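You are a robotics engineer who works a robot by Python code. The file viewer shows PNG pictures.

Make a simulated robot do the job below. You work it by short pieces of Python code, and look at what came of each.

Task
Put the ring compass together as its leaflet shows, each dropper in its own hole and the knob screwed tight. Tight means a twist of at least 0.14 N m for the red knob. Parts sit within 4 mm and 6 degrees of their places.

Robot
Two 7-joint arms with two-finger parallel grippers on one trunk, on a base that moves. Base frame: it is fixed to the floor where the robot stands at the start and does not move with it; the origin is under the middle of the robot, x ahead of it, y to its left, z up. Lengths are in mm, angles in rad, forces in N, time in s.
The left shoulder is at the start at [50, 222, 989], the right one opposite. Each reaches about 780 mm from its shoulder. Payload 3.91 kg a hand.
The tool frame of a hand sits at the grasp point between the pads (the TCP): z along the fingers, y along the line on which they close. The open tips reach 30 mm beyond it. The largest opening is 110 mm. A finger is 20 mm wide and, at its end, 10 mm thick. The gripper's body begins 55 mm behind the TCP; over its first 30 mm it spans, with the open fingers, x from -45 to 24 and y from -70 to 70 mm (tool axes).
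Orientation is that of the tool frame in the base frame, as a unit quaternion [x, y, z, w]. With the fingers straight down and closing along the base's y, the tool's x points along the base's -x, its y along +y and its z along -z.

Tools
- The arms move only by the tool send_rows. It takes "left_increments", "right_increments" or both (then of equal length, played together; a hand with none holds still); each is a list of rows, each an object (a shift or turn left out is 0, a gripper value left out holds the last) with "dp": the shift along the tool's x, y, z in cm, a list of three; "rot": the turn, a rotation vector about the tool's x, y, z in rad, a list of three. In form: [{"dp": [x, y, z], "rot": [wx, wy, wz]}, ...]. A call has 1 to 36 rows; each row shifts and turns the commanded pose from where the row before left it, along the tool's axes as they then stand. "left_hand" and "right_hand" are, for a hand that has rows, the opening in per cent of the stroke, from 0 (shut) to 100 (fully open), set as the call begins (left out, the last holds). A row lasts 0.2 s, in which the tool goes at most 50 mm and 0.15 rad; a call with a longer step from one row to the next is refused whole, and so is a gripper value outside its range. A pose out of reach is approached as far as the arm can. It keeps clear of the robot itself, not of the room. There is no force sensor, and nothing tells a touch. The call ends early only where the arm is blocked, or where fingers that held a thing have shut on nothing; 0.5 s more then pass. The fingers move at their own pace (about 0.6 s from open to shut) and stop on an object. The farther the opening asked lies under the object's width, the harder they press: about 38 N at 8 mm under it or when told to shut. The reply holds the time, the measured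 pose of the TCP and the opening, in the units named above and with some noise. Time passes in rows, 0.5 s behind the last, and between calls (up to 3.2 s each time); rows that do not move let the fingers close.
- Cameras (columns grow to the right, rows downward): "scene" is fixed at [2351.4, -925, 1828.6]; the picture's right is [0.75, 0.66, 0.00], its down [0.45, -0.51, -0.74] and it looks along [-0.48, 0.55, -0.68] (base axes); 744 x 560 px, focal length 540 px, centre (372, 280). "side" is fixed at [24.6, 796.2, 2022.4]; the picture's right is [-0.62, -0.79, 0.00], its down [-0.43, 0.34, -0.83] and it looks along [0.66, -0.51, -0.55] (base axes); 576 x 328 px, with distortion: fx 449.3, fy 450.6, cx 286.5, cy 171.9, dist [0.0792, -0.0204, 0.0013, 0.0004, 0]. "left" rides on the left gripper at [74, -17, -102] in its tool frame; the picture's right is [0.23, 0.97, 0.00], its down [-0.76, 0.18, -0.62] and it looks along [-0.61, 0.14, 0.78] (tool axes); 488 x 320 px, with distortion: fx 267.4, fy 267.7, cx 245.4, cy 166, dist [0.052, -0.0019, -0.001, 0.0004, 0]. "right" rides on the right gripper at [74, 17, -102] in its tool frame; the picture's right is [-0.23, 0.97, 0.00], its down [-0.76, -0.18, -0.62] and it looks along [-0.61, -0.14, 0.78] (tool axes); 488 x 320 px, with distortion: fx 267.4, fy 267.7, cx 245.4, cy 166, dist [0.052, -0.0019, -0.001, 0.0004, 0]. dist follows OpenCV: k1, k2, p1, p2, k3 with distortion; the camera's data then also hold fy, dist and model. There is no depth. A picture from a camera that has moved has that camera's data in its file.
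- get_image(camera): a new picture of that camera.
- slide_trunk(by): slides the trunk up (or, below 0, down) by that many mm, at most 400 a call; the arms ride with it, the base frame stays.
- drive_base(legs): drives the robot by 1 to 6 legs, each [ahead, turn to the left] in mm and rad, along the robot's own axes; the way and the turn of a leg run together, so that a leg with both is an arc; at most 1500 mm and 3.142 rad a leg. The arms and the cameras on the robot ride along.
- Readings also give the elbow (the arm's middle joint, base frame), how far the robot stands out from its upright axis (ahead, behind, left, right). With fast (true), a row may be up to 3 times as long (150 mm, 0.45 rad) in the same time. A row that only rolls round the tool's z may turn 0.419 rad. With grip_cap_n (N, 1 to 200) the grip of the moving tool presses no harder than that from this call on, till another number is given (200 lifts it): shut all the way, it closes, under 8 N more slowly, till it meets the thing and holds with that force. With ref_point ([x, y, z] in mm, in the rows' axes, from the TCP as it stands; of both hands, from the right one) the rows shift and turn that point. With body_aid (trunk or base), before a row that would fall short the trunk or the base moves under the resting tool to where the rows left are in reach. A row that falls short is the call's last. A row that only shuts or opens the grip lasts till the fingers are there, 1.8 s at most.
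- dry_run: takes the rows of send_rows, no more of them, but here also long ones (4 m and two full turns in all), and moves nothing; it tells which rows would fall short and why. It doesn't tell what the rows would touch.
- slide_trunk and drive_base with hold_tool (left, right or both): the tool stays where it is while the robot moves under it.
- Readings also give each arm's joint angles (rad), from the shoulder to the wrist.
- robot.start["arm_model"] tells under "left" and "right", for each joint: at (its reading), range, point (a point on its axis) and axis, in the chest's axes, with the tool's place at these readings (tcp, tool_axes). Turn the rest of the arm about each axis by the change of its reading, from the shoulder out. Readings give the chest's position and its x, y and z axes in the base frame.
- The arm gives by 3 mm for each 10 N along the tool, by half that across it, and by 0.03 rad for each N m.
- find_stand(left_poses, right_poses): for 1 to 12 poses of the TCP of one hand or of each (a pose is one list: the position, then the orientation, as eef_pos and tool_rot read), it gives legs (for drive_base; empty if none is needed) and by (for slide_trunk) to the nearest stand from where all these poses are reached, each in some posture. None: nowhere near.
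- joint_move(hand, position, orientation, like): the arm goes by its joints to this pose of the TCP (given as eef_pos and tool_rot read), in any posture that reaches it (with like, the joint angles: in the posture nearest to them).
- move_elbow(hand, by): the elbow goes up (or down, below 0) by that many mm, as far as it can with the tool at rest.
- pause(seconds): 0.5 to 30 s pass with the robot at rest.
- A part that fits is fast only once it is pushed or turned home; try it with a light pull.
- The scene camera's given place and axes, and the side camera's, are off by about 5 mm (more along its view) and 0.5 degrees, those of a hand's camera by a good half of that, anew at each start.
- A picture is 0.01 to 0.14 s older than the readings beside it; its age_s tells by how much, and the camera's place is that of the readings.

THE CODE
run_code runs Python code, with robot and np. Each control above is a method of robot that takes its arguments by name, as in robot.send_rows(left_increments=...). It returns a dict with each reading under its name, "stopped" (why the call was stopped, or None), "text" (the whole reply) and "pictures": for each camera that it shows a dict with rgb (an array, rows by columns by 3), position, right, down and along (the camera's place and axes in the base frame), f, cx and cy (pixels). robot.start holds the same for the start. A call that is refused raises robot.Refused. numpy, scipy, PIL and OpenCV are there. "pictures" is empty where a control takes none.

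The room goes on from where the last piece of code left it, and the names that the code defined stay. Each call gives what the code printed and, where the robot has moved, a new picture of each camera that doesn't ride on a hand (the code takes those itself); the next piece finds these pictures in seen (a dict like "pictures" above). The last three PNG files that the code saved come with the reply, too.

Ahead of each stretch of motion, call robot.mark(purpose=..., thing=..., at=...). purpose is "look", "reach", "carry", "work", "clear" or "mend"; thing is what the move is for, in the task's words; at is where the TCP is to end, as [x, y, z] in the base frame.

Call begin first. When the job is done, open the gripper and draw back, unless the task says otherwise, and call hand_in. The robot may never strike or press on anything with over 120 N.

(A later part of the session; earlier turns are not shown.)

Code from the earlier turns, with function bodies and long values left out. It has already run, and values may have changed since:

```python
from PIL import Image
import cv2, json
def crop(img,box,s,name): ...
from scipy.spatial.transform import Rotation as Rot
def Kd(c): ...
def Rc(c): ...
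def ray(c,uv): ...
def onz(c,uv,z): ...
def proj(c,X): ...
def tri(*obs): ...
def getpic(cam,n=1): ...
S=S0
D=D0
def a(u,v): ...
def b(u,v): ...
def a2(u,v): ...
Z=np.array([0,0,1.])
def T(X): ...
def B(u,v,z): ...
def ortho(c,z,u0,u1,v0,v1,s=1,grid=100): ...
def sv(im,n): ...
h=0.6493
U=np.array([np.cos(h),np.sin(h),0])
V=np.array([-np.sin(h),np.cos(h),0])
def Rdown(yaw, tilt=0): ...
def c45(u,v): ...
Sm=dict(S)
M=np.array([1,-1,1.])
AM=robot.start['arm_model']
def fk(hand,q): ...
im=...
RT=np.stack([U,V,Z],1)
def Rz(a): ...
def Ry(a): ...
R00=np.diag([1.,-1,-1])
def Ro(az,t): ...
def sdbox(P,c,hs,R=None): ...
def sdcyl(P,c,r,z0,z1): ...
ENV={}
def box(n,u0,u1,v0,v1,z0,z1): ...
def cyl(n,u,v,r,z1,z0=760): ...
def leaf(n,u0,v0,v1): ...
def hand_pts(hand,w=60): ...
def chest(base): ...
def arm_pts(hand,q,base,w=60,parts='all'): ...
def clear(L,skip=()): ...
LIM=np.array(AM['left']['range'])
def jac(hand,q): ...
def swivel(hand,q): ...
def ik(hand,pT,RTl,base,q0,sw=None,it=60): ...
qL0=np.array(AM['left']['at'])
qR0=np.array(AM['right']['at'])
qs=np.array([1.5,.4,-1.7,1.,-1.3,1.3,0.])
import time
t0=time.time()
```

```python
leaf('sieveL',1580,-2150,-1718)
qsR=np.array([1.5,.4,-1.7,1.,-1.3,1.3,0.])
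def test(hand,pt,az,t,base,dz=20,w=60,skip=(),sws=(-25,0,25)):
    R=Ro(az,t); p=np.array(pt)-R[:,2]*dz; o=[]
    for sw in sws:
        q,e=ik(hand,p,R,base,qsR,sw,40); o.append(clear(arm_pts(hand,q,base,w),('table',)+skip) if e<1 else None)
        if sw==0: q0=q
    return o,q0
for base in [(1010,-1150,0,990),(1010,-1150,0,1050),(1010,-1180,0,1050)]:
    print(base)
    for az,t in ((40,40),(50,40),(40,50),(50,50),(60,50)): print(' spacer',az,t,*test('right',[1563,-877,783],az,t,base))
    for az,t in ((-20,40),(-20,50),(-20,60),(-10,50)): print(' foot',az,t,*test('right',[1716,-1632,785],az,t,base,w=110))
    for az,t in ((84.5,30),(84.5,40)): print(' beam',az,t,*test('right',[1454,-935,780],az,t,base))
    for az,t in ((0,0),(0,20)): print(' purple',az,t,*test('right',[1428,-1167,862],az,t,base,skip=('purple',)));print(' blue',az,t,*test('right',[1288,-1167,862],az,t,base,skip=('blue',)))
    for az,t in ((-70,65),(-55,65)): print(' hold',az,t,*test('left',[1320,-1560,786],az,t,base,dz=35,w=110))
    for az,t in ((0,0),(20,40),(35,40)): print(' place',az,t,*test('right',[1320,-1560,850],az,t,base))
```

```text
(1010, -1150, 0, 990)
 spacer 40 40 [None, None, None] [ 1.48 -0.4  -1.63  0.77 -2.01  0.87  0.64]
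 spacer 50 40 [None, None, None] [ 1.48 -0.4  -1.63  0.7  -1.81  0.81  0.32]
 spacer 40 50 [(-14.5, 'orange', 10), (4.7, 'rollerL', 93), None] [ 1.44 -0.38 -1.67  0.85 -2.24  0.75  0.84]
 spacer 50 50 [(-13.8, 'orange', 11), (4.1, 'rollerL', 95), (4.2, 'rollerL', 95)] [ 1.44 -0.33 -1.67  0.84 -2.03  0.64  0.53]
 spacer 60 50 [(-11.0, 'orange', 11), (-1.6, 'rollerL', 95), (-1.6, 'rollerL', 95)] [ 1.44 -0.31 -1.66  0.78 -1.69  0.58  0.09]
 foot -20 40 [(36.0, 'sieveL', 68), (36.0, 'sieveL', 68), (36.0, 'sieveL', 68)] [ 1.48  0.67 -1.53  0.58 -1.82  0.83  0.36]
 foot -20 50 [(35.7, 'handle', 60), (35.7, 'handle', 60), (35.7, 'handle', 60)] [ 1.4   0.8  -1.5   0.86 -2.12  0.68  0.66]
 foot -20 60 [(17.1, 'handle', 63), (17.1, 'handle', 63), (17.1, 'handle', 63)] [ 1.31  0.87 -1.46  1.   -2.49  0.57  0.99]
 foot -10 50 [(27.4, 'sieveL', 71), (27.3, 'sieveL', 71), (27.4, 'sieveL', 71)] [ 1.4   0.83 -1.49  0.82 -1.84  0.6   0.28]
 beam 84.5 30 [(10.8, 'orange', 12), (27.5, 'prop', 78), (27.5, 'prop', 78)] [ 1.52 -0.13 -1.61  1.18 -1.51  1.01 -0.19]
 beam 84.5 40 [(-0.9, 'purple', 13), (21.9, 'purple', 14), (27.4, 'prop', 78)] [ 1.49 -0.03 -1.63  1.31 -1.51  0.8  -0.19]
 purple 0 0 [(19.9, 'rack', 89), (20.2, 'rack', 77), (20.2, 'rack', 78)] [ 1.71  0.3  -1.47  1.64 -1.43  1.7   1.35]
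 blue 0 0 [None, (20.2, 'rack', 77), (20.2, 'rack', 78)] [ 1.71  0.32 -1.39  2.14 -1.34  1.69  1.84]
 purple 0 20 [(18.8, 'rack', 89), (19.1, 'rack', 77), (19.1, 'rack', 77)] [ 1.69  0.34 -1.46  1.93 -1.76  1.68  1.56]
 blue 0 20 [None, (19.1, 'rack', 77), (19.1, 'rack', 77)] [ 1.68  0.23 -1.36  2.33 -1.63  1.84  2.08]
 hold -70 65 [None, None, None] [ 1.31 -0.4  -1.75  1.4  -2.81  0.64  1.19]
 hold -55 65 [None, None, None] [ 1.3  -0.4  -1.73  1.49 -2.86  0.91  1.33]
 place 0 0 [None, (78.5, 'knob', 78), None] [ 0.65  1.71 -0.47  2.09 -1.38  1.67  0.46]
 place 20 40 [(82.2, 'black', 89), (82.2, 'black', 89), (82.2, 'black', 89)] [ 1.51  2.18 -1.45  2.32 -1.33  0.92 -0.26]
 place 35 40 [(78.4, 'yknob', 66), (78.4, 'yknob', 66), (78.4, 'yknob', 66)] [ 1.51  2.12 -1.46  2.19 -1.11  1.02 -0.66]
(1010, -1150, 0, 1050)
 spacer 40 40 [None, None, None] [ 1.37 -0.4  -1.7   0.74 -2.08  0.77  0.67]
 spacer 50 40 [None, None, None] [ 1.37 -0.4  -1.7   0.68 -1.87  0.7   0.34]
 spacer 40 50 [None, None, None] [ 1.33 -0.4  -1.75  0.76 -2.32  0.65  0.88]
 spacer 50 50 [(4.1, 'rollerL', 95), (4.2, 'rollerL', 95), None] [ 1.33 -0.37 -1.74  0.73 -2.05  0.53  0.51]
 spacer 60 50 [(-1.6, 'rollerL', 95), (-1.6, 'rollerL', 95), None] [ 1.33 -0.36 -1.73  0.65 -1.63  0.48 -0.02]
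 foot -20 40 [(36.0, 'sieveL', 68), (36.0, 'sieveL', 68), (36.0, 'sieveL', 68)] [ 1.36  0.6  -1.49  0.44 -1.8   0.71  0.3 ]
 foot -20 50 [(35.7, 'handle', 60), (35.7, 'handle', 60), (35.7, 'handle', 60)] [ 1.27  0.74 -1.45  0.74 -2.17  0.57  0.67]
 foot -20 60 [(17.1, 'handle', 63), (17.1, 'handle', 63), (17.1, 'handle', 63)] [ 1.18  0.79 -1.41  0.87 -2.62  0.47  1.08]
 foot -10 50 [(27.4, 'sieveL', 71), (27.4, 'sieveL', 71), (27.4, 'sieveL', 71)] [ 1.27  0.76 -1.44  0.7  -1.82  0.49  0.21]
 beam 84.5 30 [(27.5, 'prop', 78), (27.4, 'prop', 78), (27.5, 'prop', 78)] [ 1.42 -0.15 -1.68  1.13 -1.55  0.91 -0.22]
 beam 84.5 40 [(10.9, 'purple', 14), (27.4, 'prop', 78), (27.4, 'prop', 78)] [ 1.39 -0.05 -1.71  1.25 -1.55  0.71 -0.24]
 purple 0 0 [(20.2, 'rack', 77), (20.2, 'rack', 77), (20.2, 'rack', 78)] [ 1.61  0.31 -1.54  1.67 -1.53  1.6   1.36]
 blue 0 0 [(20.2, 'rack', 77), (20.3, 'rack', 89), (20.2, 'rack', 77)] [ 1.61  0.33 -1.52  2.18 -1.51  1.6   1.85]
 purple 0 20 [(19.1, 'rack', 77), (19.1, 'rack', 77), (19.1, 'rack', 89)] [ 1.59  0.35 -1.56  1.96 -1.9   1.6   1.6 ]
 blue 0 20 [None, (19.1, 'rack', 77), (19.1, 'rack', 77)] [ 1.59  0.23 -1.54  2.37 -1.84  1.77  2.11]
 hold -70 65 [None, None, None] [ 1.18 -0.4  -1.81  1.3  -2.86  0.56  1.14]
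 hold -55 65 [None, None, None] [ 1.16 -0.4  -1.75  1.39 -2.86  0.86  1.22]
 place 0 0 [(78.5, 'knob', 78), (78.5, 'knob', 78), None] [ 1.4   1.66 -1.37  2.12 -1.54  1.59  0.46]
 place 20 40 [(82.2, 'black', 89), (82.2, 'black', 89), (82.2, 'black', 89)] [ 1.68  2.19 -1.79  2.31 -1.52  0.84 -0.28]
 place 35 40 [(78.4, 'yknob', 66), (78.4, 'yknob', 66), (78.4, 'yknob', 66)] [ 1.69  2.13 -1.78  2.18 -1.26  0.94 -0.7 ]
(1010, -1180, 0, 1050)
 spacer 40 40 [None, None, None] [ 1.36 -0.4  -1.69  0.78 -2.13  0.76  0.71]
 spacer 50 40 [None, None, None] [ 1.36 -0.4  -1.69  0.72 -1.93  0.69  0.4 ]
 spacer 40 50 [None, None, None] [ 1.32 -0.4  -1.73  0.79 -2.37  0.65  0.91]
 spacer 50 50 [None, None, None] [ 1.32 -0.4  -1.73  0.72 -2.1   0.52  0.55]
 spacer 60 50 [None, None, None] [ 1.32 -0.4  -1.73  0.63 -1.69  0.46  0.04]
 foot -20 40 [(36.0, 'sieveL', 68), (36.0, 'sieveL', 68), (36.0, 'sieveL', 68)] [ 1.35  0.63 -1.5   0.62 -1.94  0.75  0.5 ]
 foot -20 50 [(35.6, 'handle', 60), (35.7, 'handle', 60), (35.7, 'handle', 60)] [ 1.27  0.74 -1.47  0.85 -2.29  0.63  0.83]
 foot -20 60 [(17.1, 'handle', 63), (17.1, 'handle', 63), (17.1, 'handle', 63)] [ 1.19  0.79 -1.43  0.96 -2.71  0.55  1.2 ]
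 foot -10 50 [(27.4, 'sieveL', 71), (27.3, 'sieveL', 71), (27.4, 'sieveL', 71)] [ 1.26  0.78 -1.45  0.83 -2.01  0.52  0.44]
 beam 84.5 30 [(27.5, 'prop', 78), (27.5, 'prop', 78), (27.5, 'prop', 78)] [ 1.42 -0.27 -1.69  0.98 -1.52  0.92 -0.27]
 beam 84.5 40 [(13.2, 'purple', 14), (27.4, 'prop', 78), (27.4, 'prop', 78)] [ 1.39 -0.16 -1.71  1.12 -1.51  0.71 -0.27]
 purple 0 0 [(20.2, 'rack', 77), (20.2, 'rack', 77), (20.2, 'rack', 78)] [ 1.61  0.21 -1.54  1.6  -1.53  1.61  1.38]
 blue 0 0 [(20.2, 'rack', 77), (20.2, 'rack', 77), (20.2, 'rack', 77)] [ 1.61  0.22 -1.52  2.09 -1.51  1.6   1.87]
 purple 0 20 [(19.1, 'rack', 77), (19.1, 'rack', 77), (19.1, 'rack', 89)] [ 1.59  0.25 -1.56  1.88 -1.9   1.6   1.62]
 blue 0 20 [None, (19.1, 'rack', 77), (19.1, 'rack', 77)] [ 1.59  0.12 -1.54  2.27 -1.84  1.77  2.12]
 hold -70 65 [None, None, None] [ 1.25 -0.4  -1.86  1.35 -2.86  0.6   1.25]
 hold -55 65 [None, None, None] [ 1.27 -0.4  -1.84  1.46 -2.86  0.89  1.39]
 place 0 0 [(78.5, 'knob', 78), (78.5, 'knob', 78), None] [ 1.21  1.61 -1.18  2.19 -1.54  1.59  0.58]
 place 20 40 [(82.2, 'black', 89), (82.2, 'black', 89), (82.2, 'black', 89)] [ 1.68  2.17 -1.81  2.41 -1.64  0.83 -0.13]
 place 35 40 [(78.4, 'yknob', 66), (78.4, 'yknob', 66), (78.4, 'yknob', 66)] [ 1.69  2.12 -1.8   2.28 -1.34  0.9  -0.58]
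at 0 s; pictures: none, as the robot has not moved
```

```python
from scipy.spatial.transform import Slerp
from scipy.ndimage import gaussian_filter1d
from scipy.optimize import least_squares
ST=dict(robot.start); LOG=[]
def upd(r):
    for k,v in r.items():
        if k not in('pictures',): ST[k]=v
    LOG.append({k:v for k,v in r.items() if k!='pictures'}); return r
def pose(hand): return T(ST[hand+'_eef_pos']), RT.T@Rot.from_quat(ST[hand+'_tool_rot']).as_matrix()
def basenow():
    c=T(ST['chest position']); return (c[0],c[1],ST['robot x, y, heading'][2]-h,c[2])
def qnow(hand): return np.array(ST[hand+'_joint angles'])
def azt(R):
    y=-R[:,1]; az=np.degrees(np.arctan2(-y[0],y[1])); f=Rz(np.radians(az))[:,0]
    return round(az,2),round(np.degrees(np.arctan2(R[:,2]@f,-R[2,2])),2),round(np.degrees(np.arcsin(y[2])),2)
def show(*hands):
    for hand in hands or ('left','right'):
        p,R=pose(hand); print(hand,p,azt(R),'open',ST[hand+'_opening'],'q',qnow(hand),'sw',round(swivel(hand,qnow(hand))),'clear',clear(arm_pts(hand,qnow(hand),basenow(),ST[hand+'_opening'])))
    print('base',np.round(basenow(),3).tolist(),'t',ST['time_s'],'stopped',ST['stopped'])
def path(p0,R0,wps,vmax=40,wmax=.13,smooth=.9,ease=2):
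    Ps=[np.array(p0,float)]+[np.array(w[0],float) for w in wps]; Rs=[R0]
    for w in wps: Rs.append(w[1] if w[1] is not None else Rs[-1])
    ts=[0]
    for i,w in enumerate(wps):
        v=w[2] if len(w)>2 else vmax
        ts.append(ts[-1]+max(np.linalg.norm(Ps[i+1]-Ps[i])/v,Rot.from_matrix(Rs[i].T@Rs[i+1]).magnitude()/wmax,.05))
    tt=np.linspace(0,ts[-1],600); Pd=np.stack([np.interp(tt,ts,np.array(Ps)[:,k]) for k in range(3)],1)
    Q=Slerp(ts,Rot.from_matrix(Rs))(np.clip(tt,0,ts[-1])).as_quat()
    for i in range(1,len(Q)):
        if Q[i]@Q[i-1]<0: Q[i]*=-1
    X=np.hstack([Pd,Q])
    if len(wps)>1 and smooth>0:
        Xp=np.vstack([2*X[0]-X[:0:-1],X,2*X[-1]-X[-2::-1]]); X=gaussian_filter1d(Xp,smooth/ts[-1]*600,axis=0,mode='nearest')[599:1199]
    n=1
    while True:
        i=np.arange(n); w=np.minimum(1,np.minimum(i+1,n-i)/(ease+1))
        if w.sum()>=ts[-1]: break
        n+=1
    s=np.cumsum(w)/w.sum()*ts[-1]; Y=np.stack([np.interp(s,tt,X[:,k]) for k in range(7)],1)
    return [(y[:3],Rot.from_quat(y[3:]).as_matrix()) for y in Y]
def torows(p,R,poses):
    rows=[]
    for p1,R1 in poses:
        rows.append({'dp':[float(x) for x in R.T@(p1-p)/10],'rot':[float(x) for x in Rot.from_matrix(R.T@R1).as_rotvec()]}); p,R=p1,R1
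    return rows
CMD={k:pose(k) for k in ('left','right')}
def sim(hand,poses,w=60,skip=(),q=None,base=None,verbose=False,extra=None):
    q=qnow(hand) if q is None else q; base=base or basenow(); worst=(1e9,); emax=0
    for i,(p,R) in enumerate(poses):
        q,e=ik(hand,p,R,base,q); L=arm_pts(hand,q,base,w)
        if extra is not None:
            E=extra.copy(); E[:,:3]=E[:,:3]@R.T+p; L=np.vstack([L,E])
        c=clear(L,skip); emax=max(emax,e)
        if c[0]<worst[0]: worst=c+(i,)
        if verbose: print(i,p.round(0),np.round(azt(R)),q,round(swivel(hand,q)),round(e,1),c)
    print('sim',hand,len(poses),'rows worst',worst,'err',round(emax,1),'q end',q,'sw',round(swivel(hand,q))); return q
def plan(hand,wps,w=60,skip=(),verbose=False,extra=None,**kw):
    ps=path(*CMD[hand],wps,**kw); sim(hand,ps,w,skip,verbose=verbose,extra=extra); rows=torows(*CMD[hand],ps)
    if len(rows)<=36: print('dry:',robot.dry_run(**{hand+'_increments':rows})['text'])
    return ps
def run(hand,ps,opening=None,**kw):
    args={hand+'_increments':torows(*CMD[hand],ps)}
    if opening is not None: args[hand+'_hand']=float(opening/110*100)
    r=upd(robot.send_rows(**args,**kw)); CMD[hand]=ps[-1]; p,R=pose(hand)
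    print('ran',len(ps),'stopped',r['stopped'],'dev',p-ps[-1][0],np.round(Rot.from_matrix(R@ps[-1][1].T).as_rotvec()*1000,1),'mrad'); show(hand); return r
def mark(purpose,thing,pT): robot.mark(purpose=purpose,thing=thing,at=[float(x) for x in B(*pT)])
def legs_sim(b,legs,n=10):
    u,v,y=b[:3]; out=[]
    for d,t in legs:
        for i in range(n):
            u+=d/n*np.cos(y+t/n/2); v+=d/n*np.sin(y+t/n/2); y+=t/n; out.append((u,v,y))
    return out
b0=basenow(); goal=np.array([1008,-1115,0.1])
def mk(x): return [[400,x[0]-b0[2]],[x[1],0],[520,goal[2]-x[0]],[180,0]]
sol=least_squares(lambda x:np.array(legs_sim(b0,mk(x))[-1][:2])-goal[:2],[-1.2,600]); legs=mk(sol.x); print(legs,sol.fun)
pl,Rl=CMD['left']; park=T([245,290,1075])
psL=plan('left',[(park,Rz(.9)@Rl)],w=110,verbose=True)
qp=sim('left',psL)
for bb in legs_sim(b0,legs,4): print(np.round(bb,2),clear(arm_pts('left',qp,(*bb,1045),110)),clear(arm_pts('right',qR0,(*bb,1045),110)))
base=(*goal,1045)
for az,t in ((20,45),(30,40),(30,45),(40,45)): print(' spacer',az,t,*test('right',[1563,-877,783],az,t,base,w=48))
for az,t in ((-20,40),(-20,50)): print(' foot',az,t,*test('right',[1716,-1632,785],az,t,base,w=110))
for az,t in ((0,40),(10,40),(10,50)): print(' place',az,t,*test('right',[1350,-1565,830],az,t,base))
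for az,t in ((-75,65),(-90,65)): print(' hold',az,t,*test('left',[1350,-1565,786],az,t,(1008,-1115,-.38,1045),dz=35,w=110,skip=('knob',)))
for i in range(3): print(getpic('right')['position'])
```

```text
[[400, np.float64(-0.5913760661805939)], [np.float64(585.8403592206273), 0], [520, np.float64(1.339676066180594)], [180, 0]] [0. 0.]
0 [ 440. -132. 1049.] [145.   0.  -0.] [ 2.04  0.58 -1.41  1.48 -1.18  2.01 -2.08] -3 0.0 (762.0, 'table', 89)
1 [ 433. -111. 1051.] [150.   0.  -0.] [ 2.07  0.65 -1.42  1.57 -1.14  2.01 -1.97] -3 0.0 (780.3, 'table', 89)
2 [ 423.  -78. 1055.] [158.   0.  -0.] [ 2.13  0.74 -1.44  1.68 -1.07  2.01 -1.81] -2 0.0 (808.8, 'table', 89)
3 [ 412.  -46. 1059.] [165.   0.  -0.] [ 2.2   0.84 -1.48  1.77 -1.    2.01 -1.67] -2 0.0 (829.8, 'table', 77)
4 [ 402.  -14. 1063.] [172.   0.  -0.] [ 2.31  0.93 -1.54  1.86 -0.93  2.01 -1.55] -2 0.0 (841.8, 'table', 77)
5 [ 391.   18. 1067.] [180.   0.  -0.] [ 2.46  1.02 -1.66  1.93 -0.86  2.01 -1.44] -2 0.1 (855.1, 'table', 77)
6 [ 381.   51. 1071.] [-173.    0.   -0.] [ 2.68  1.09 -1.85  1.98 -0.79  2.01 -1.37] -2 0.0 (869.8, 'table', 77)
7 [ 374.   72. 1074.] [-168.    0.   -0.] [ 2.89  1.12 -2.04  2.01 -0.74  2.01 -1.33] -2 0.0 (880.5, 'table', 77)
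8 [ 370.   83. 1075.] [-166.    0.   -0.] [ 2.97  1.13 -2.1   2.03 -0.73  2.01 -1.3 ] -2 2.7 (884.9, 'table', 77)
sim left 9 rows worst (762.0, 'table', 89, 0) err 2.7 q end [ 2.97  1.13 -2.1   2.03 -0.73  2.01 -1.3 ] sw -2
dry: left hand would fall short: row 9 (row 9: joint 1, 6 at its end (1 is at the shoulder); short by 5.0 mm and 0.017 rad; another posture of the arm reaches the last pose; with body_aid the robot looks for a place from which the rows are in reach)
sim left 9 rows worst (765.2, 'table', 66, 0) err 2.7 q end [ 2.97  1.13 -2.1   2.03 -0.73  2.01 -1.3 ] sw -2
[ 76.1  -65.53  -0.8 ] (800.8, 'table', 77) (1004.1, 'table', 89)
[ 140.57 -141.97   -0.94] (727.6, 'table', 77) (993.9, 'table', 89)
[ 193.09 -227.07   -1.09] (644.7, 'table', 7) (996.8, 'table', 89)
[ 232.5  -318.98   -1.24] (566.6, 'table', 7) (1012.7, 'table', 89)
[ 280.11 -457.48   -1.24] (528.8, 'table', 7) (967.8, 'table', 89)
[ 327.72 -595.99   -1.24] (496.8, 'table', 7) (923.2, 'table', 89)
[ 375.34 -734.49   -1.24] (457.5, 'lanternL', 7) (878.9, 'table', 89)
[ 422.95 -873.     -1.24] (416.1, 'lanternL', 7) (835.0, 'table', 89)
[ 485.12 -987.17   -0.9 ] (407.6, 'lanternL', 7) (666.2, 'table', 89)
[  581.35 -1074.57    -0.57] (370.0, 'lanternL', 77) (493.7, 'table', 89)
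[  700.97 -1125.48    -0.23] (298.6, 'lanternL', 77) (364.5, 'table', 89)
[  830.68 -1134.24     0.1 ] (253.3, 'lanternL', 77) (237.8, 'blue', 89)
[  875.45 -1129.75     0.1 ] (214.3, 'lanternL', 77) (225.2, 'blue', 89)
[  920.23 -1125.25     0.1 ] (175.3, 'lanternL', 77) (219.9, 'blue', 89)
[  965.   -1120.76     0.1 ] (136.4, 'lanternL', 77) (220.3, 'orange', 89)
[ 1009.78 -1116.27     0.1 ] (99.3, 'lanternL', 77) (218.0, 'orange', 90)
 spacer 20 45 [(12.6, 'orange', 9), (14.6, 'rollerL', 91), (14.6, 'rollerL', 91)] [ 1.37 -0.3  -1.72  0.93 -2.43  1.04  1.28]
 spacer 30 40 [(14.5, 'rollerL', 93), (14.5, 'rollerL', 93), (14.5, 'rollerL', 93)] [ 1.4  -0.25 -1.7   0.92 -2.24  0.95  1.  ]
 spacer 30 45 [(7.9, 'orange', 10), (14.1, 'rollerL', 93), (14.1, 'rollerL', 93)] [ 1.38 -0.21 -1.72  1.01 -2.39  0.92  1.13]
 spacer 40 45 [(6.3, 'orange', 10), (10.9, 'rollerL', 93), (10.9, 'rollerL', 93)] [ 1.38 -0.14 -1.71  1.05 -2.29  0.8   0.92]
 foot -20 40 [(36.0, 'sieveL', 68), (36.0, 'sieveL', 68), (36.0, 'sieveL', 68)] [ 1.33  0.79 -1.44  0.49 -1.75  0.71  0.21]
 foot -20 50 [(35.7, 'handle', 60), (35.7, 'handle', 60), (35.7, 'handle', 60)] [ 1.22  0.93 -1.37  0.77 -2.08  0.55  0.55]
 place 0 40 [(53.7, 'knob', 77), (53.7, 'knob', 77), (53.7, 'knob', 77)] [ 1.7   2.28 -1.85  2.3  -1.88  0.81  0.2 ]
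 place 10 40 [(56.4, 'knob', 78), (56.4, 'knob', 78), (56.4, 'knob', 78)] [ 1.7   2.27 -1.84  2.22 -1.64  0.8  -0.15]
 place 10 50 [(56.6, 'knob', 77), (56.6, 'knob', 77), (56.6, 'knob', 77)] [ 1.75  2.37 -1.94  2.22 -1.57  0.61 -0.33]
 hold -75 65 [None, None, None] [ 1.3  -0.19 -1.8   1.25 -2.86  0.56  1.29]
 hold -90 65 [(-31.1, 'orange', 11), (4.6, 'orange', 12), None] [ 1.3  -0.13 -1.79  1.17 -2.48  0.23  0.77]
[ 272.2 -194.4 1173.3]
[ 272.2 -194.4 1173.3]
[ 272.2 -194.4 1173.3]
at 0 s; pictures: scene, side
```

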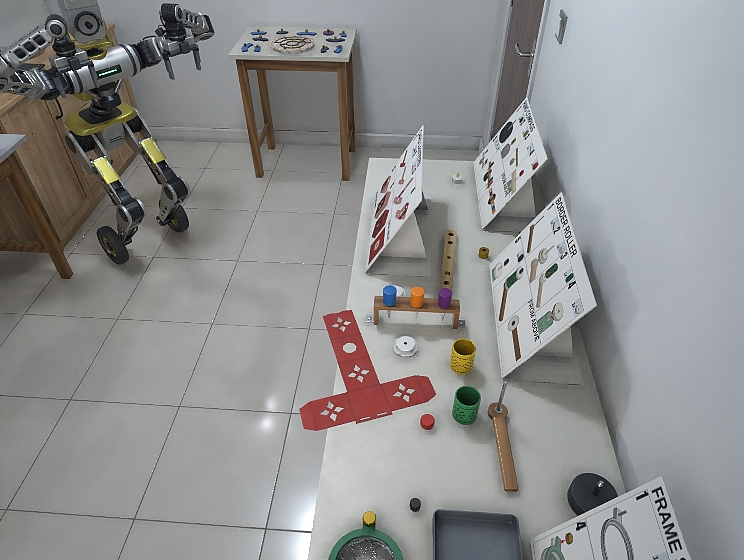

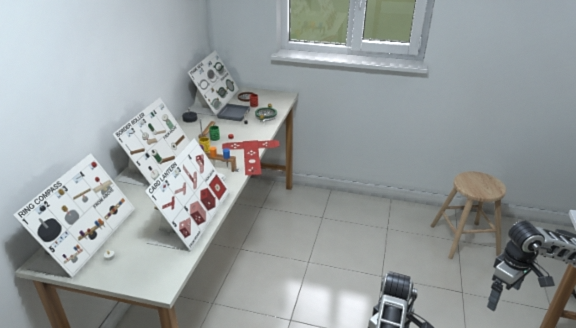

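```python
def Ri(az,t): return Ro(az,t)@Rz(np.pi)   # camera on the inner side
hd=np.degrees(h)
park=T([275,195,1040])
psL=plan('left',[(park,Ri(-70-hd,35))],w=110,verbose=True)
qp=sim('left',psL)
for bb in legs_sim(b0,legs,4)[-6:]+[(1008,-1115,y) for y in (0,-.15,-.3,-.45)]: print(np.round(bb,2),clear(arm_pts('left',qp,(*bb,1060),110)),clear(arm_pts('right',qR0,(*bb,1060),110)))
for yaw in (-.35,-.45):
  for az in (-75,-90):
    R=Ri(az,55); tip=np.array([1350,-1565,803])-Rz(np.radians(az))[:,0]*33; p=tip-30*R[:,2]
    for sw in (0,15):
        base=(1008,-1115,yaw,1060); q,e=ik('left',p,R,base,qp,sw); print(yaw,az,sw,q,round(e,1),clear(arm_pts('left',q,base,30),('knob',)))
```

```text
0 [ 441. -139. 1047.] [141.  -1.   1.] [ 2.03  0.57 -1.39  1.48 -1.2   1.99 -2.15] -3 0.0 (754.8, 'table', 89)
1 [ 434. -131. 1047.] [137.  -3.   2.] [ 2.02  0.62 -1.37  1.56 -1.2   1.97 -2.19] -5 0.0 (758.3, 'table', 89)
2 [ 424. -119. 1046.] [130.  -6.   3.] [ 2.01  0.69 -1.33  1.66 -1.19  1.93 -2.25] -6 0.0 (764.1, 'table', 89)
3 [ 415. -107. 1045.] [124.  -9.   4.] [ 2.    0.75 -1.28  1.76 -1.18  1.89 -2.32] -8 0.0 (770.6, 'table', 89)
4 [ 405.  -95. 1045.] [118. -12.   5.] [ 1.99  0.82 -1.24  1.85 -1.16  1.85 -2.4 ] -10 0.0 (777.9, 'table', 89)
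5 [ 395.  -83. 1044.] [111. -16.   6.] [ 1.97  0.88 -1.19  1.93 -1.14  1.81 -2.48] -12 0.0 (786.0, 'table', 89)
6 [ 386.  -71. 1043.] [105. -19.   6.] [ 1.95  0.95 -1.14  2.   -1.11  1.77 -2.57] -15 0.0 (795.0, 'table', 89)
7 [ 376.  -59. 1043.] [ 98. -23.   5.] [ 1.92  1.02 -1.09  2.07 -1.07  1.73 -2.67] -17 0.0 (804.9, 'table', 89)
8 [ 366.  -47. 1042.] [ 92. -26.   4.] [ 1.9   1.09 -1.05  2.12 -1.03  1.69 -2.78] -19 0.0 (815.8, 'table', 89)
9 [ 356.  -35. 1041.] [ 85. -29.   3.] [ 1.87  1.16 -1.    2.17 -0.98  1.64 -2.9 ] -22 0.0 (827.6, 'table', 89)
10 [ 347.  -23. 1041.] [ 79. -32.   2.] [ 1.75  1.2  -0.85  2.22 -0.94  1.63 -3.  ] -26 0.0 (840.1, 'table', 90)
11 [ 340.  -15. 1040.] [ 75. -34.   1.] [ 1.44  1.11 -0.46  2.24 -0.96  1.75 -2.98] -39 0.0 (848.5, 'table', 90)
12 [ 337.  -11. 1040.] [ 73. -35.  -0.] [ 1.37  1.09 -0.37  2.25 -0.96  1.77 -3.  ] -42 0.0 (852.8, 'table', 90)
sim left 13 rows worst (754.8, 'table', 89, 0) err 0.0 q end [ 1.37  1.09 -0.37  2.25 -0.96  1.77 -3.  ] sw -42
dry: every row is in reach
sim left 13 rows worst (759.8, 'table', 66, 0) err 0.0 q end [ 1.37  1.09 -0.37  2.25 -0.96  1.77 -3.  ] sw -42
[  700.97 -1125.48    -0.23] (268.0, 'lanternL', 90) (378.1, 'table', 89)
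[  830.68 -1134.24     0.1 ] (207.1, 'lanternL', 89) (251.4, 'blue', 89)
[  875.45 -1129.75     0.1 ] (168.1, 'lanternL', 89) (239.5, 'blue', 89)
[  920.23 -1125.25     0.1 ] (129.2, 'lanternL', 89) (234.4, 'blue', 89)
[  965.   -1120.76     0.1 ] (90.5, 'lanternL', 90) (234.8, 'orange', 89)
[ 1009.78 -1116.27     0.1 ] (57.1, 'lanternL', 90) (232.7, 'orange', 90)
[ 1008 -1115     0] (47.8, 'lanternL', 90) (241.4, 'orange', 89)
[ 1008.   -1115.      -0.15] (34.0, 'lanternL', 7) (263.2, 'blue', 90)
[ 1008.  -1115.     -0.3] (-21.8, 'lanternL', 7) (285.6, 'blue', 90)
[ 1008.   -1115.      -0.45] (-33.0, 'lanternL', 6) (311.5, 'table', 0)
-0.35 -75 0 [ 1.35 -0.18 -1.78  1.34 -2.58  0.68 -2.05] 0.0 (15.0, 'lanternL', 5)
-0.35 -75 15 [ 1.51 -0.23 -1.96  1.34 -2.57  0.59 -1.81] 0.0 (28.3, 'table', 75)
-0.35 -90 0 [ 1.35 -0.12 -1.75  1.25 -2.09  0.43 -2.71] 0.0 (2.0, 'lanternL', 5)
-0.35 -90 15 [ 1.5  -0.16 -1.95  1.25 -2.08  0.29 -2.49] 0.0 (16.5, 'green', 68)
-0.45 -75 0 [ 1.36 -0.06 -1.77  1.45 -2.65  0.74 -1.97] 0.0 (14.7, 'lanternL', 5)
-0.45 -75 15 [ 1.52 -0.11 -1.96  1.45 -2.64  0.66 -1.73] 0.0 (28.3, 'table', 75)
-0.45 -90 0 [ 1.36  0.02 -1.74  1.37 -2.25  0.47 -2.53] 0.0 (-0.7, 'lanternL', 5)
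-0.45 -90 15 [ 1.51 -0.03 -1.95  1.37 -2.31  0.34 -2.25] 0.0 (13.2, 'lanternL', 5)
at 0 s; pictures: scene, side
```

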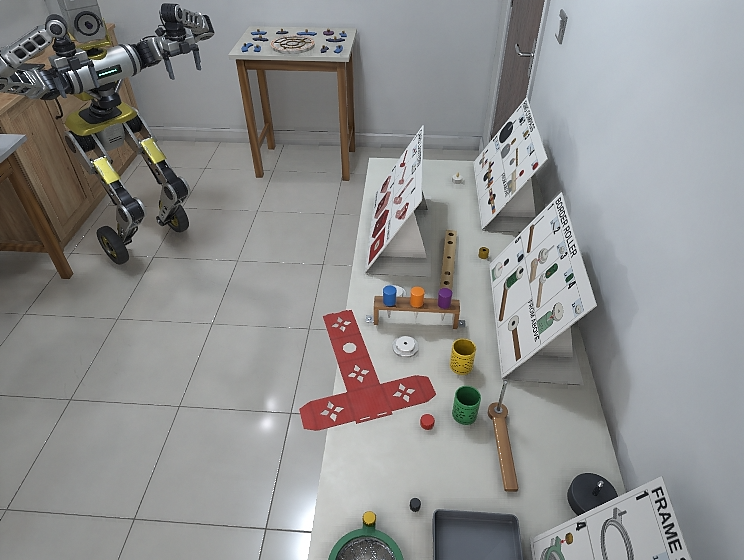

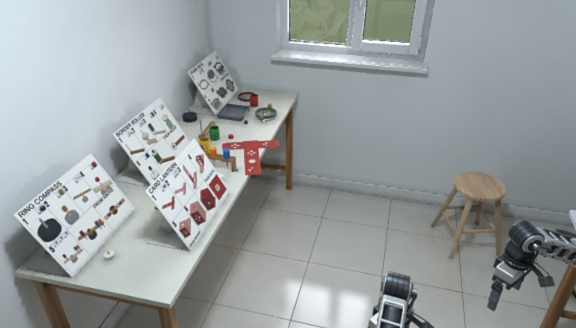

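```python
def fkT(hand,q,base=None):
    c,Rb=chest(base or basenow()); p,R,_,_=fk(hand,q); return Rb@p+c,Rb@R
for qq in ([2.1,1.15,-1.45,1.95,-1.2,1.85,-2.14],[2.05,1.2,-1.42,1.8,-1.2,1.9,-2.14],[2.05,1.3,-1.42,1.9,-1.2,1.9,-2.14]):
    p,R=fkT('left',np.array(qq)); print(B(*p),azt(R))
    psL=path(*CMD['left'],[(p,R)]); qp=sim('left',psL)
    print([clear(arm_pts('left',qp,(*bb,1060),110))[0] for bb in legs_sim(b0,legs,4)[-6:]+[(1008,-1115,y) for y in (0,-.15,-.3,-.45)]])
```

```text
[ 370.72  278.27 1012.39] (np.float64(148.68), np.float64(-9.74), np.float64(6.28))
sim left 6 rows worst (758.4, 'table', 66, 0) err 0.0 q end [ 2.    1.14 -1.33  1.95 -1.22  1.89 -2.12] sw -14
[191.1, 153.4, 114.4, 75.5, 37.6, 13.9, 13.8, 51.4, 46.5, 30.4]
[ 384.79  320.5  1015.92] (np.float64(158.57), np.float64(-5.15), np.float64(10.45))
sim left 7 rows worst (756.4, 'table', 66, 1) err 0.0 q end [ 1.99  1.2  -1.34  1.8  -1.22  1.92 -2.13] sw -17
[180.1, 141.1, 102.2, 63.3, 33.6, 13.5, 15.1, 59.7, 44.6, 25.9]
[ 361.74  333.85 1002.16] (np.float64(158.93), np.float64(-5.6), np.float64(9.86))
sim left 8 rows worst (757.2, 'table', 66, 0) err 0.0 q end [ 1.98  1.3  -1.34  1.9  -1.21  1.92 -2.13] sw -18
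[190.5, 154.8, 115.8, 76.8, 37.9, 16.1, -2.4, 36.7, 48.2, 19.5]
at 0 s; pictures: none, as the robot has not moved
```

```python
for wr,az,t in (((330,200,1220),-40,55),((300,220,1220),-50,55),((330,180,1230),-30,55)):
    R=Ri(az-hd,t); p=T(wr)+190*R[:,2]; print(B(*p))
    psL=path(*CMD['left'],[(p,R)]); qp=sim('left',psL)
    print([clear(arm_pts('left',qp,(*bb,1060),110))[0] for bb in legs_sim(b0,legs,4)[-6:]+[(1008,-1115,y) for y in (0,-.15,-.3,-.45)]])
```

```text
[ 449.23   99.96 1111.02]
sim left 12 rows worst (759.0, 'table', 66, 0) err 0.0 q end [ 1.91  0.83 -1.13  1.94 -1.56  1.27 -2.6 ] sw -13
[219.7, 128.3, 121.2, 129.5, 131.9, 124.1, 96.3, 61.7, 45.3, 33.2]
[ 400.04  100.77 1111.02]
sim left 12 rows worst (760.0, 'table', 66, 0) err 0.0 q end [ 1.87  0.91 -1.03  2.04 -1.39  1.26 -2.71] sw -18
[249.1, 147.6, 127.7, 121.2, 130.2, 128.6, 99.7, 56.5, 38.0, 26.1]
[ 464.79  102.18 1121.02]
sim left 11 rows worst (759.3, 'table', 66, 0) err 0.0 q end [ 1.99  0.78 -1.2   1.91 -1.67  1.33 -2.42] sw -9
[214.5, 135.7, 131.5, 140.4, 146.0, 132.7, 107.4, 78.7, 61.1, 46.7]
at 0 s; pictures: none, as the robot has not moved
```

```python
mark('clear','left hand, out of the way of the leaflets',psL[-1][0])
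r=run('left',psL); print(r['text'])
mark('reach','foot of the ring compass',[1370,-1290,1140])
r=upd(robot.slide_trunk(by=70)); show()
b0=basenow()
sol=least_squares(lambda x:np.array(legs_sim(b0,mk(x))[-1][:2])-goal[:2],[-1.2,600]); legs=[[float(a_),float(b_)] for a_,b_ in mk(sol.x)]
r=upd(robot.drive_base(legs=legs[:3])); print(r['text']); show(); print(legs_sim(b0,legs[:3])[-1])
L1=getpic('left'); R1=getpic('right')
sv(np.hstack([L1['rgb'],R1['rgb']]),'c.png')
```

```text
ran 11 stopped None dev [-0.39  0.95  0.78] [-4.4 -2.8 -1.5] mrad
left [ 431.6  -198.69 1121.8 ] (np.float64(112.71), np.float64(-55.29), np.float64(-0.05)) open 110.2 q [ 2.09  0.81 -1.32  1.91 -1.61  1.25 -2.43] sw -4 clear (755.2, 'table', 90)
base [1.063, 0.574, -0.648, 989.3] t 2.7 stopped None
time_s: 2.7
left_eef_pos: [463.9, 102.7, 1121.8]
left_tool_rot: [0.23, 0.855, -0.12, 0.448]
left_opening: 110.2
left_joint angles: [2.087, 0.806, -1.325, 1.911, -1.614, 1.255, -2.426]
left_elbow: [237.9, 425.0, 1101.8]
right_eef_pos: [343.7, -208.4, 1070.3]
right_tool_rot: [0.0, 1.0, 0.0, 0.0]
right_opening: 109.9
right_joint angles: [2.267, 0.838, -1.506, 1.775, -0.949, 2.011, -2.044]
right_elbow: [213.6, -428.4, 1127.2]
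left joints allow a turn about the tool's z of: [0.524, -5.411]
trunk travel left (down, up): [-231.0, 252.0]
robot x, y, heading: [2.8, 0.5, 0.001]
stands out: [522.0, 293.0, 489.0, 493.0]
chest position: [0.5, 1.1, 989.3]
chest axes: [[1.0, 0.0, 0.0], [0.0, 1.0, 0.0], [0.0, 0.0, 1.0]]
left [ 433.1  -198.69 1190.7 ] (np.float64(112.82), np.float64(-55.16), np.float64(0.04)) open 110.2 q [ 2.07  0.81 -1.31  1.91 -1.62  1.26 -2.42] sw -5 clear (789.5, 'table', 90)
right [ 147.34 -376.   1140.1 ] (np.float64(142.8), np.float64(0.0), np.float64(-0.0)) open 109.9 q [ 2.27  0.84 -1.51  1.78 -0.95  2.01 -2.05] sw -1 clear (1033.9, 'table', 89)
base [-0.577, 0.563, -0.648, 1060.2] t 4.1 stopped None
time_s: 13.1
left_eef_pos: [1614.8, -9.8, 1191.4]
left_tool_rot: [-0.098, 0.881, 0.05, 0.46]
left_opening: 110.2
left_joint angles: [2.072, 0.803, -1.307, 1.911, -1.621, 1.264, -2.424]
left_elbow: [1232.7, 71.1, 1166.9]
right_eef_pos: [1740.1, -318.3, 1139.8]
right_tool_rot: [-0.364, 0.931, -0.001, 0.0]
right_opening: 109.9
right_joint angles: [2.265, 0.838, -1.508, 1.777, -0.949, 2.009, -2.044]
right_elbow: [1792.8, -572.5, 1194.8]
trunk travel left (down, up): [-301.0, 181.0]
robot x, y, heading: [1340.2, -396.7, 0.746]
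stands out: [522.0, 293.0, 489.0, 493.0]
chest position: [1342.7, -399.9, 1059.5]
chest axes: [[0.7335, 0.6797, -0.0002], [-0.6797, 0.7335, -0.0001], [0.0, 0.0002, 1.0]]
cut short: leg 3
left [1280.27 -984.16 1191.4 ] (np.float64(155.43), np.float64(-55.13), np.float64(0.12)) open 110.2 q [ 2.07  0.8  -1.31  1.91 -1.62  1.26 -2.42] sw -5 clear (137.7, 'lanternL', 90)
right [ 1193.55 -1305.64  1139.8 ] (np.float64(-174.49), np.float64(0.04), np.float64(0.11)) open 109.9 q [ 2.27  0.84 -1.51  1.78 -0.95  2.01 -2.04] sw -1 clear (250.8, 'blue', 89)
base [827.679, -1130.359, 0.097, 1059.5] t 13.1 stopped None
(np.float64(828.8992502499555), np.float64(-1132.9700149964283), 0.09999999999999992)
at 13 s; pictures: scene, side, c.png
```

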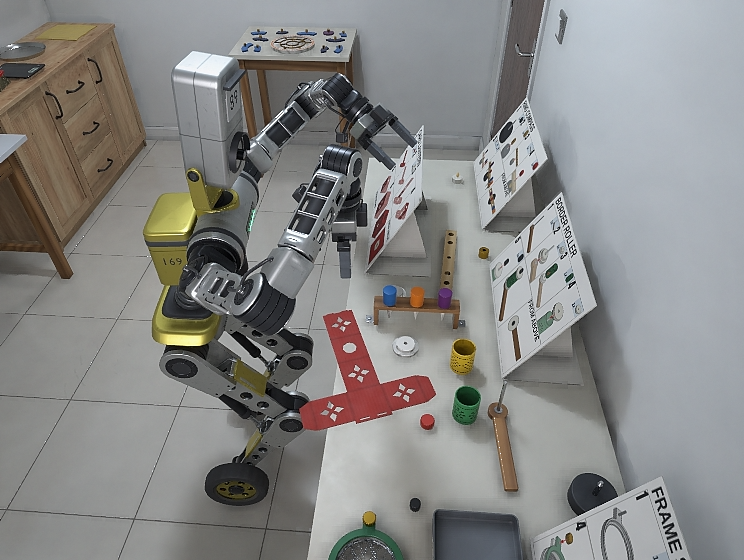

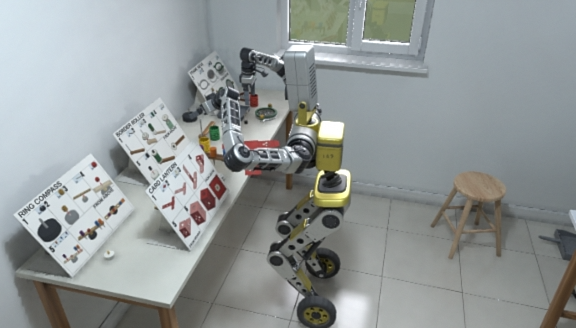

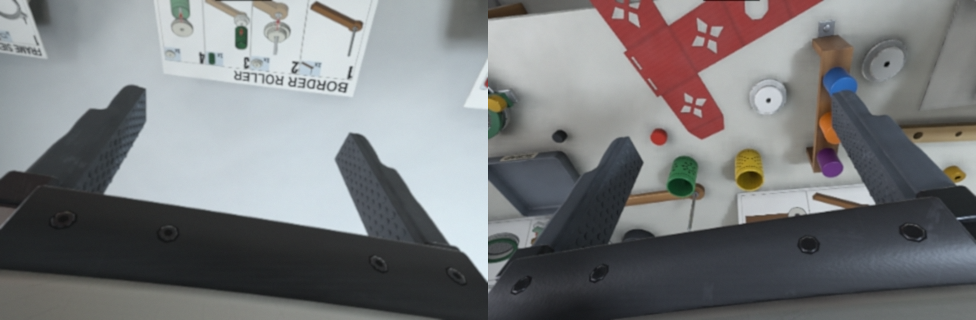

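```python
S1=getpic('scene',3); D1=getpic('side',3)
def planeview(c,O,ex,ey,x0,x1,y0,y1,s=1,grid=100):
    xs=np.arange(x0,x1,1/s); ys=np.arange(y1,y0,-1/s); xx,yy=np.meshgrid(xs,ys)
    X=(O+xx[...,None]*ex+yy[...,None]*ey)@RT.T
    uv=proj(c,X.reshape(-1,3)).reshape(xx.shape+(2,)).astype(np.float32)
    im=cv2.remap(c['rgb'],uv[...,0],uv[...,1],cv2.INTER_CUBIC); o=im.copy()
    for y in np.arange(np.ceil(y0/grid)*grid,y1,grid):
        k=int((y1-y)*s); cv2.line(o,(0,k),(im.shape[1],k),(0,255,255),1)
        for I in (im,o): cv2.putText(I,str(int(y)),(2,k-2),0,.45,(255,0,255),1)
    for x in np.arange(np.ceil(x0/grid)*grid,x1,grid):
        k=int((x-x0)*s); cv2.line(o,(k,0),(k,im.shape[0]),(0,255,255),1)
        for I in (im,o): cv2.putText(I,str(int(x)),(k+2,12),0,.45,(255,0,255),1)
    return cv2.addWeighted(im,.65,o,.35,0)
c_,Rb=chest(basenow()); c_[2]=0
i1=planeview(S1,c_+Rb@[0,-175,0],Rb[:,0],Z,-300,400,0,1100,1); i2=planeview(D1,c_+Rb@[0,175,0],Rb[:,0],Z,-300,400,0,1100,1)
sv(np.hstack([i1,i2]),'a.png')
crop(S1['rgb'],(260,60,440,300),5,'b.png')
crop(R1['rgb'],(0,0,488,320),3,'c.png')
```

```text
at 13 s; pictures: a.png, b.png, c.png
```

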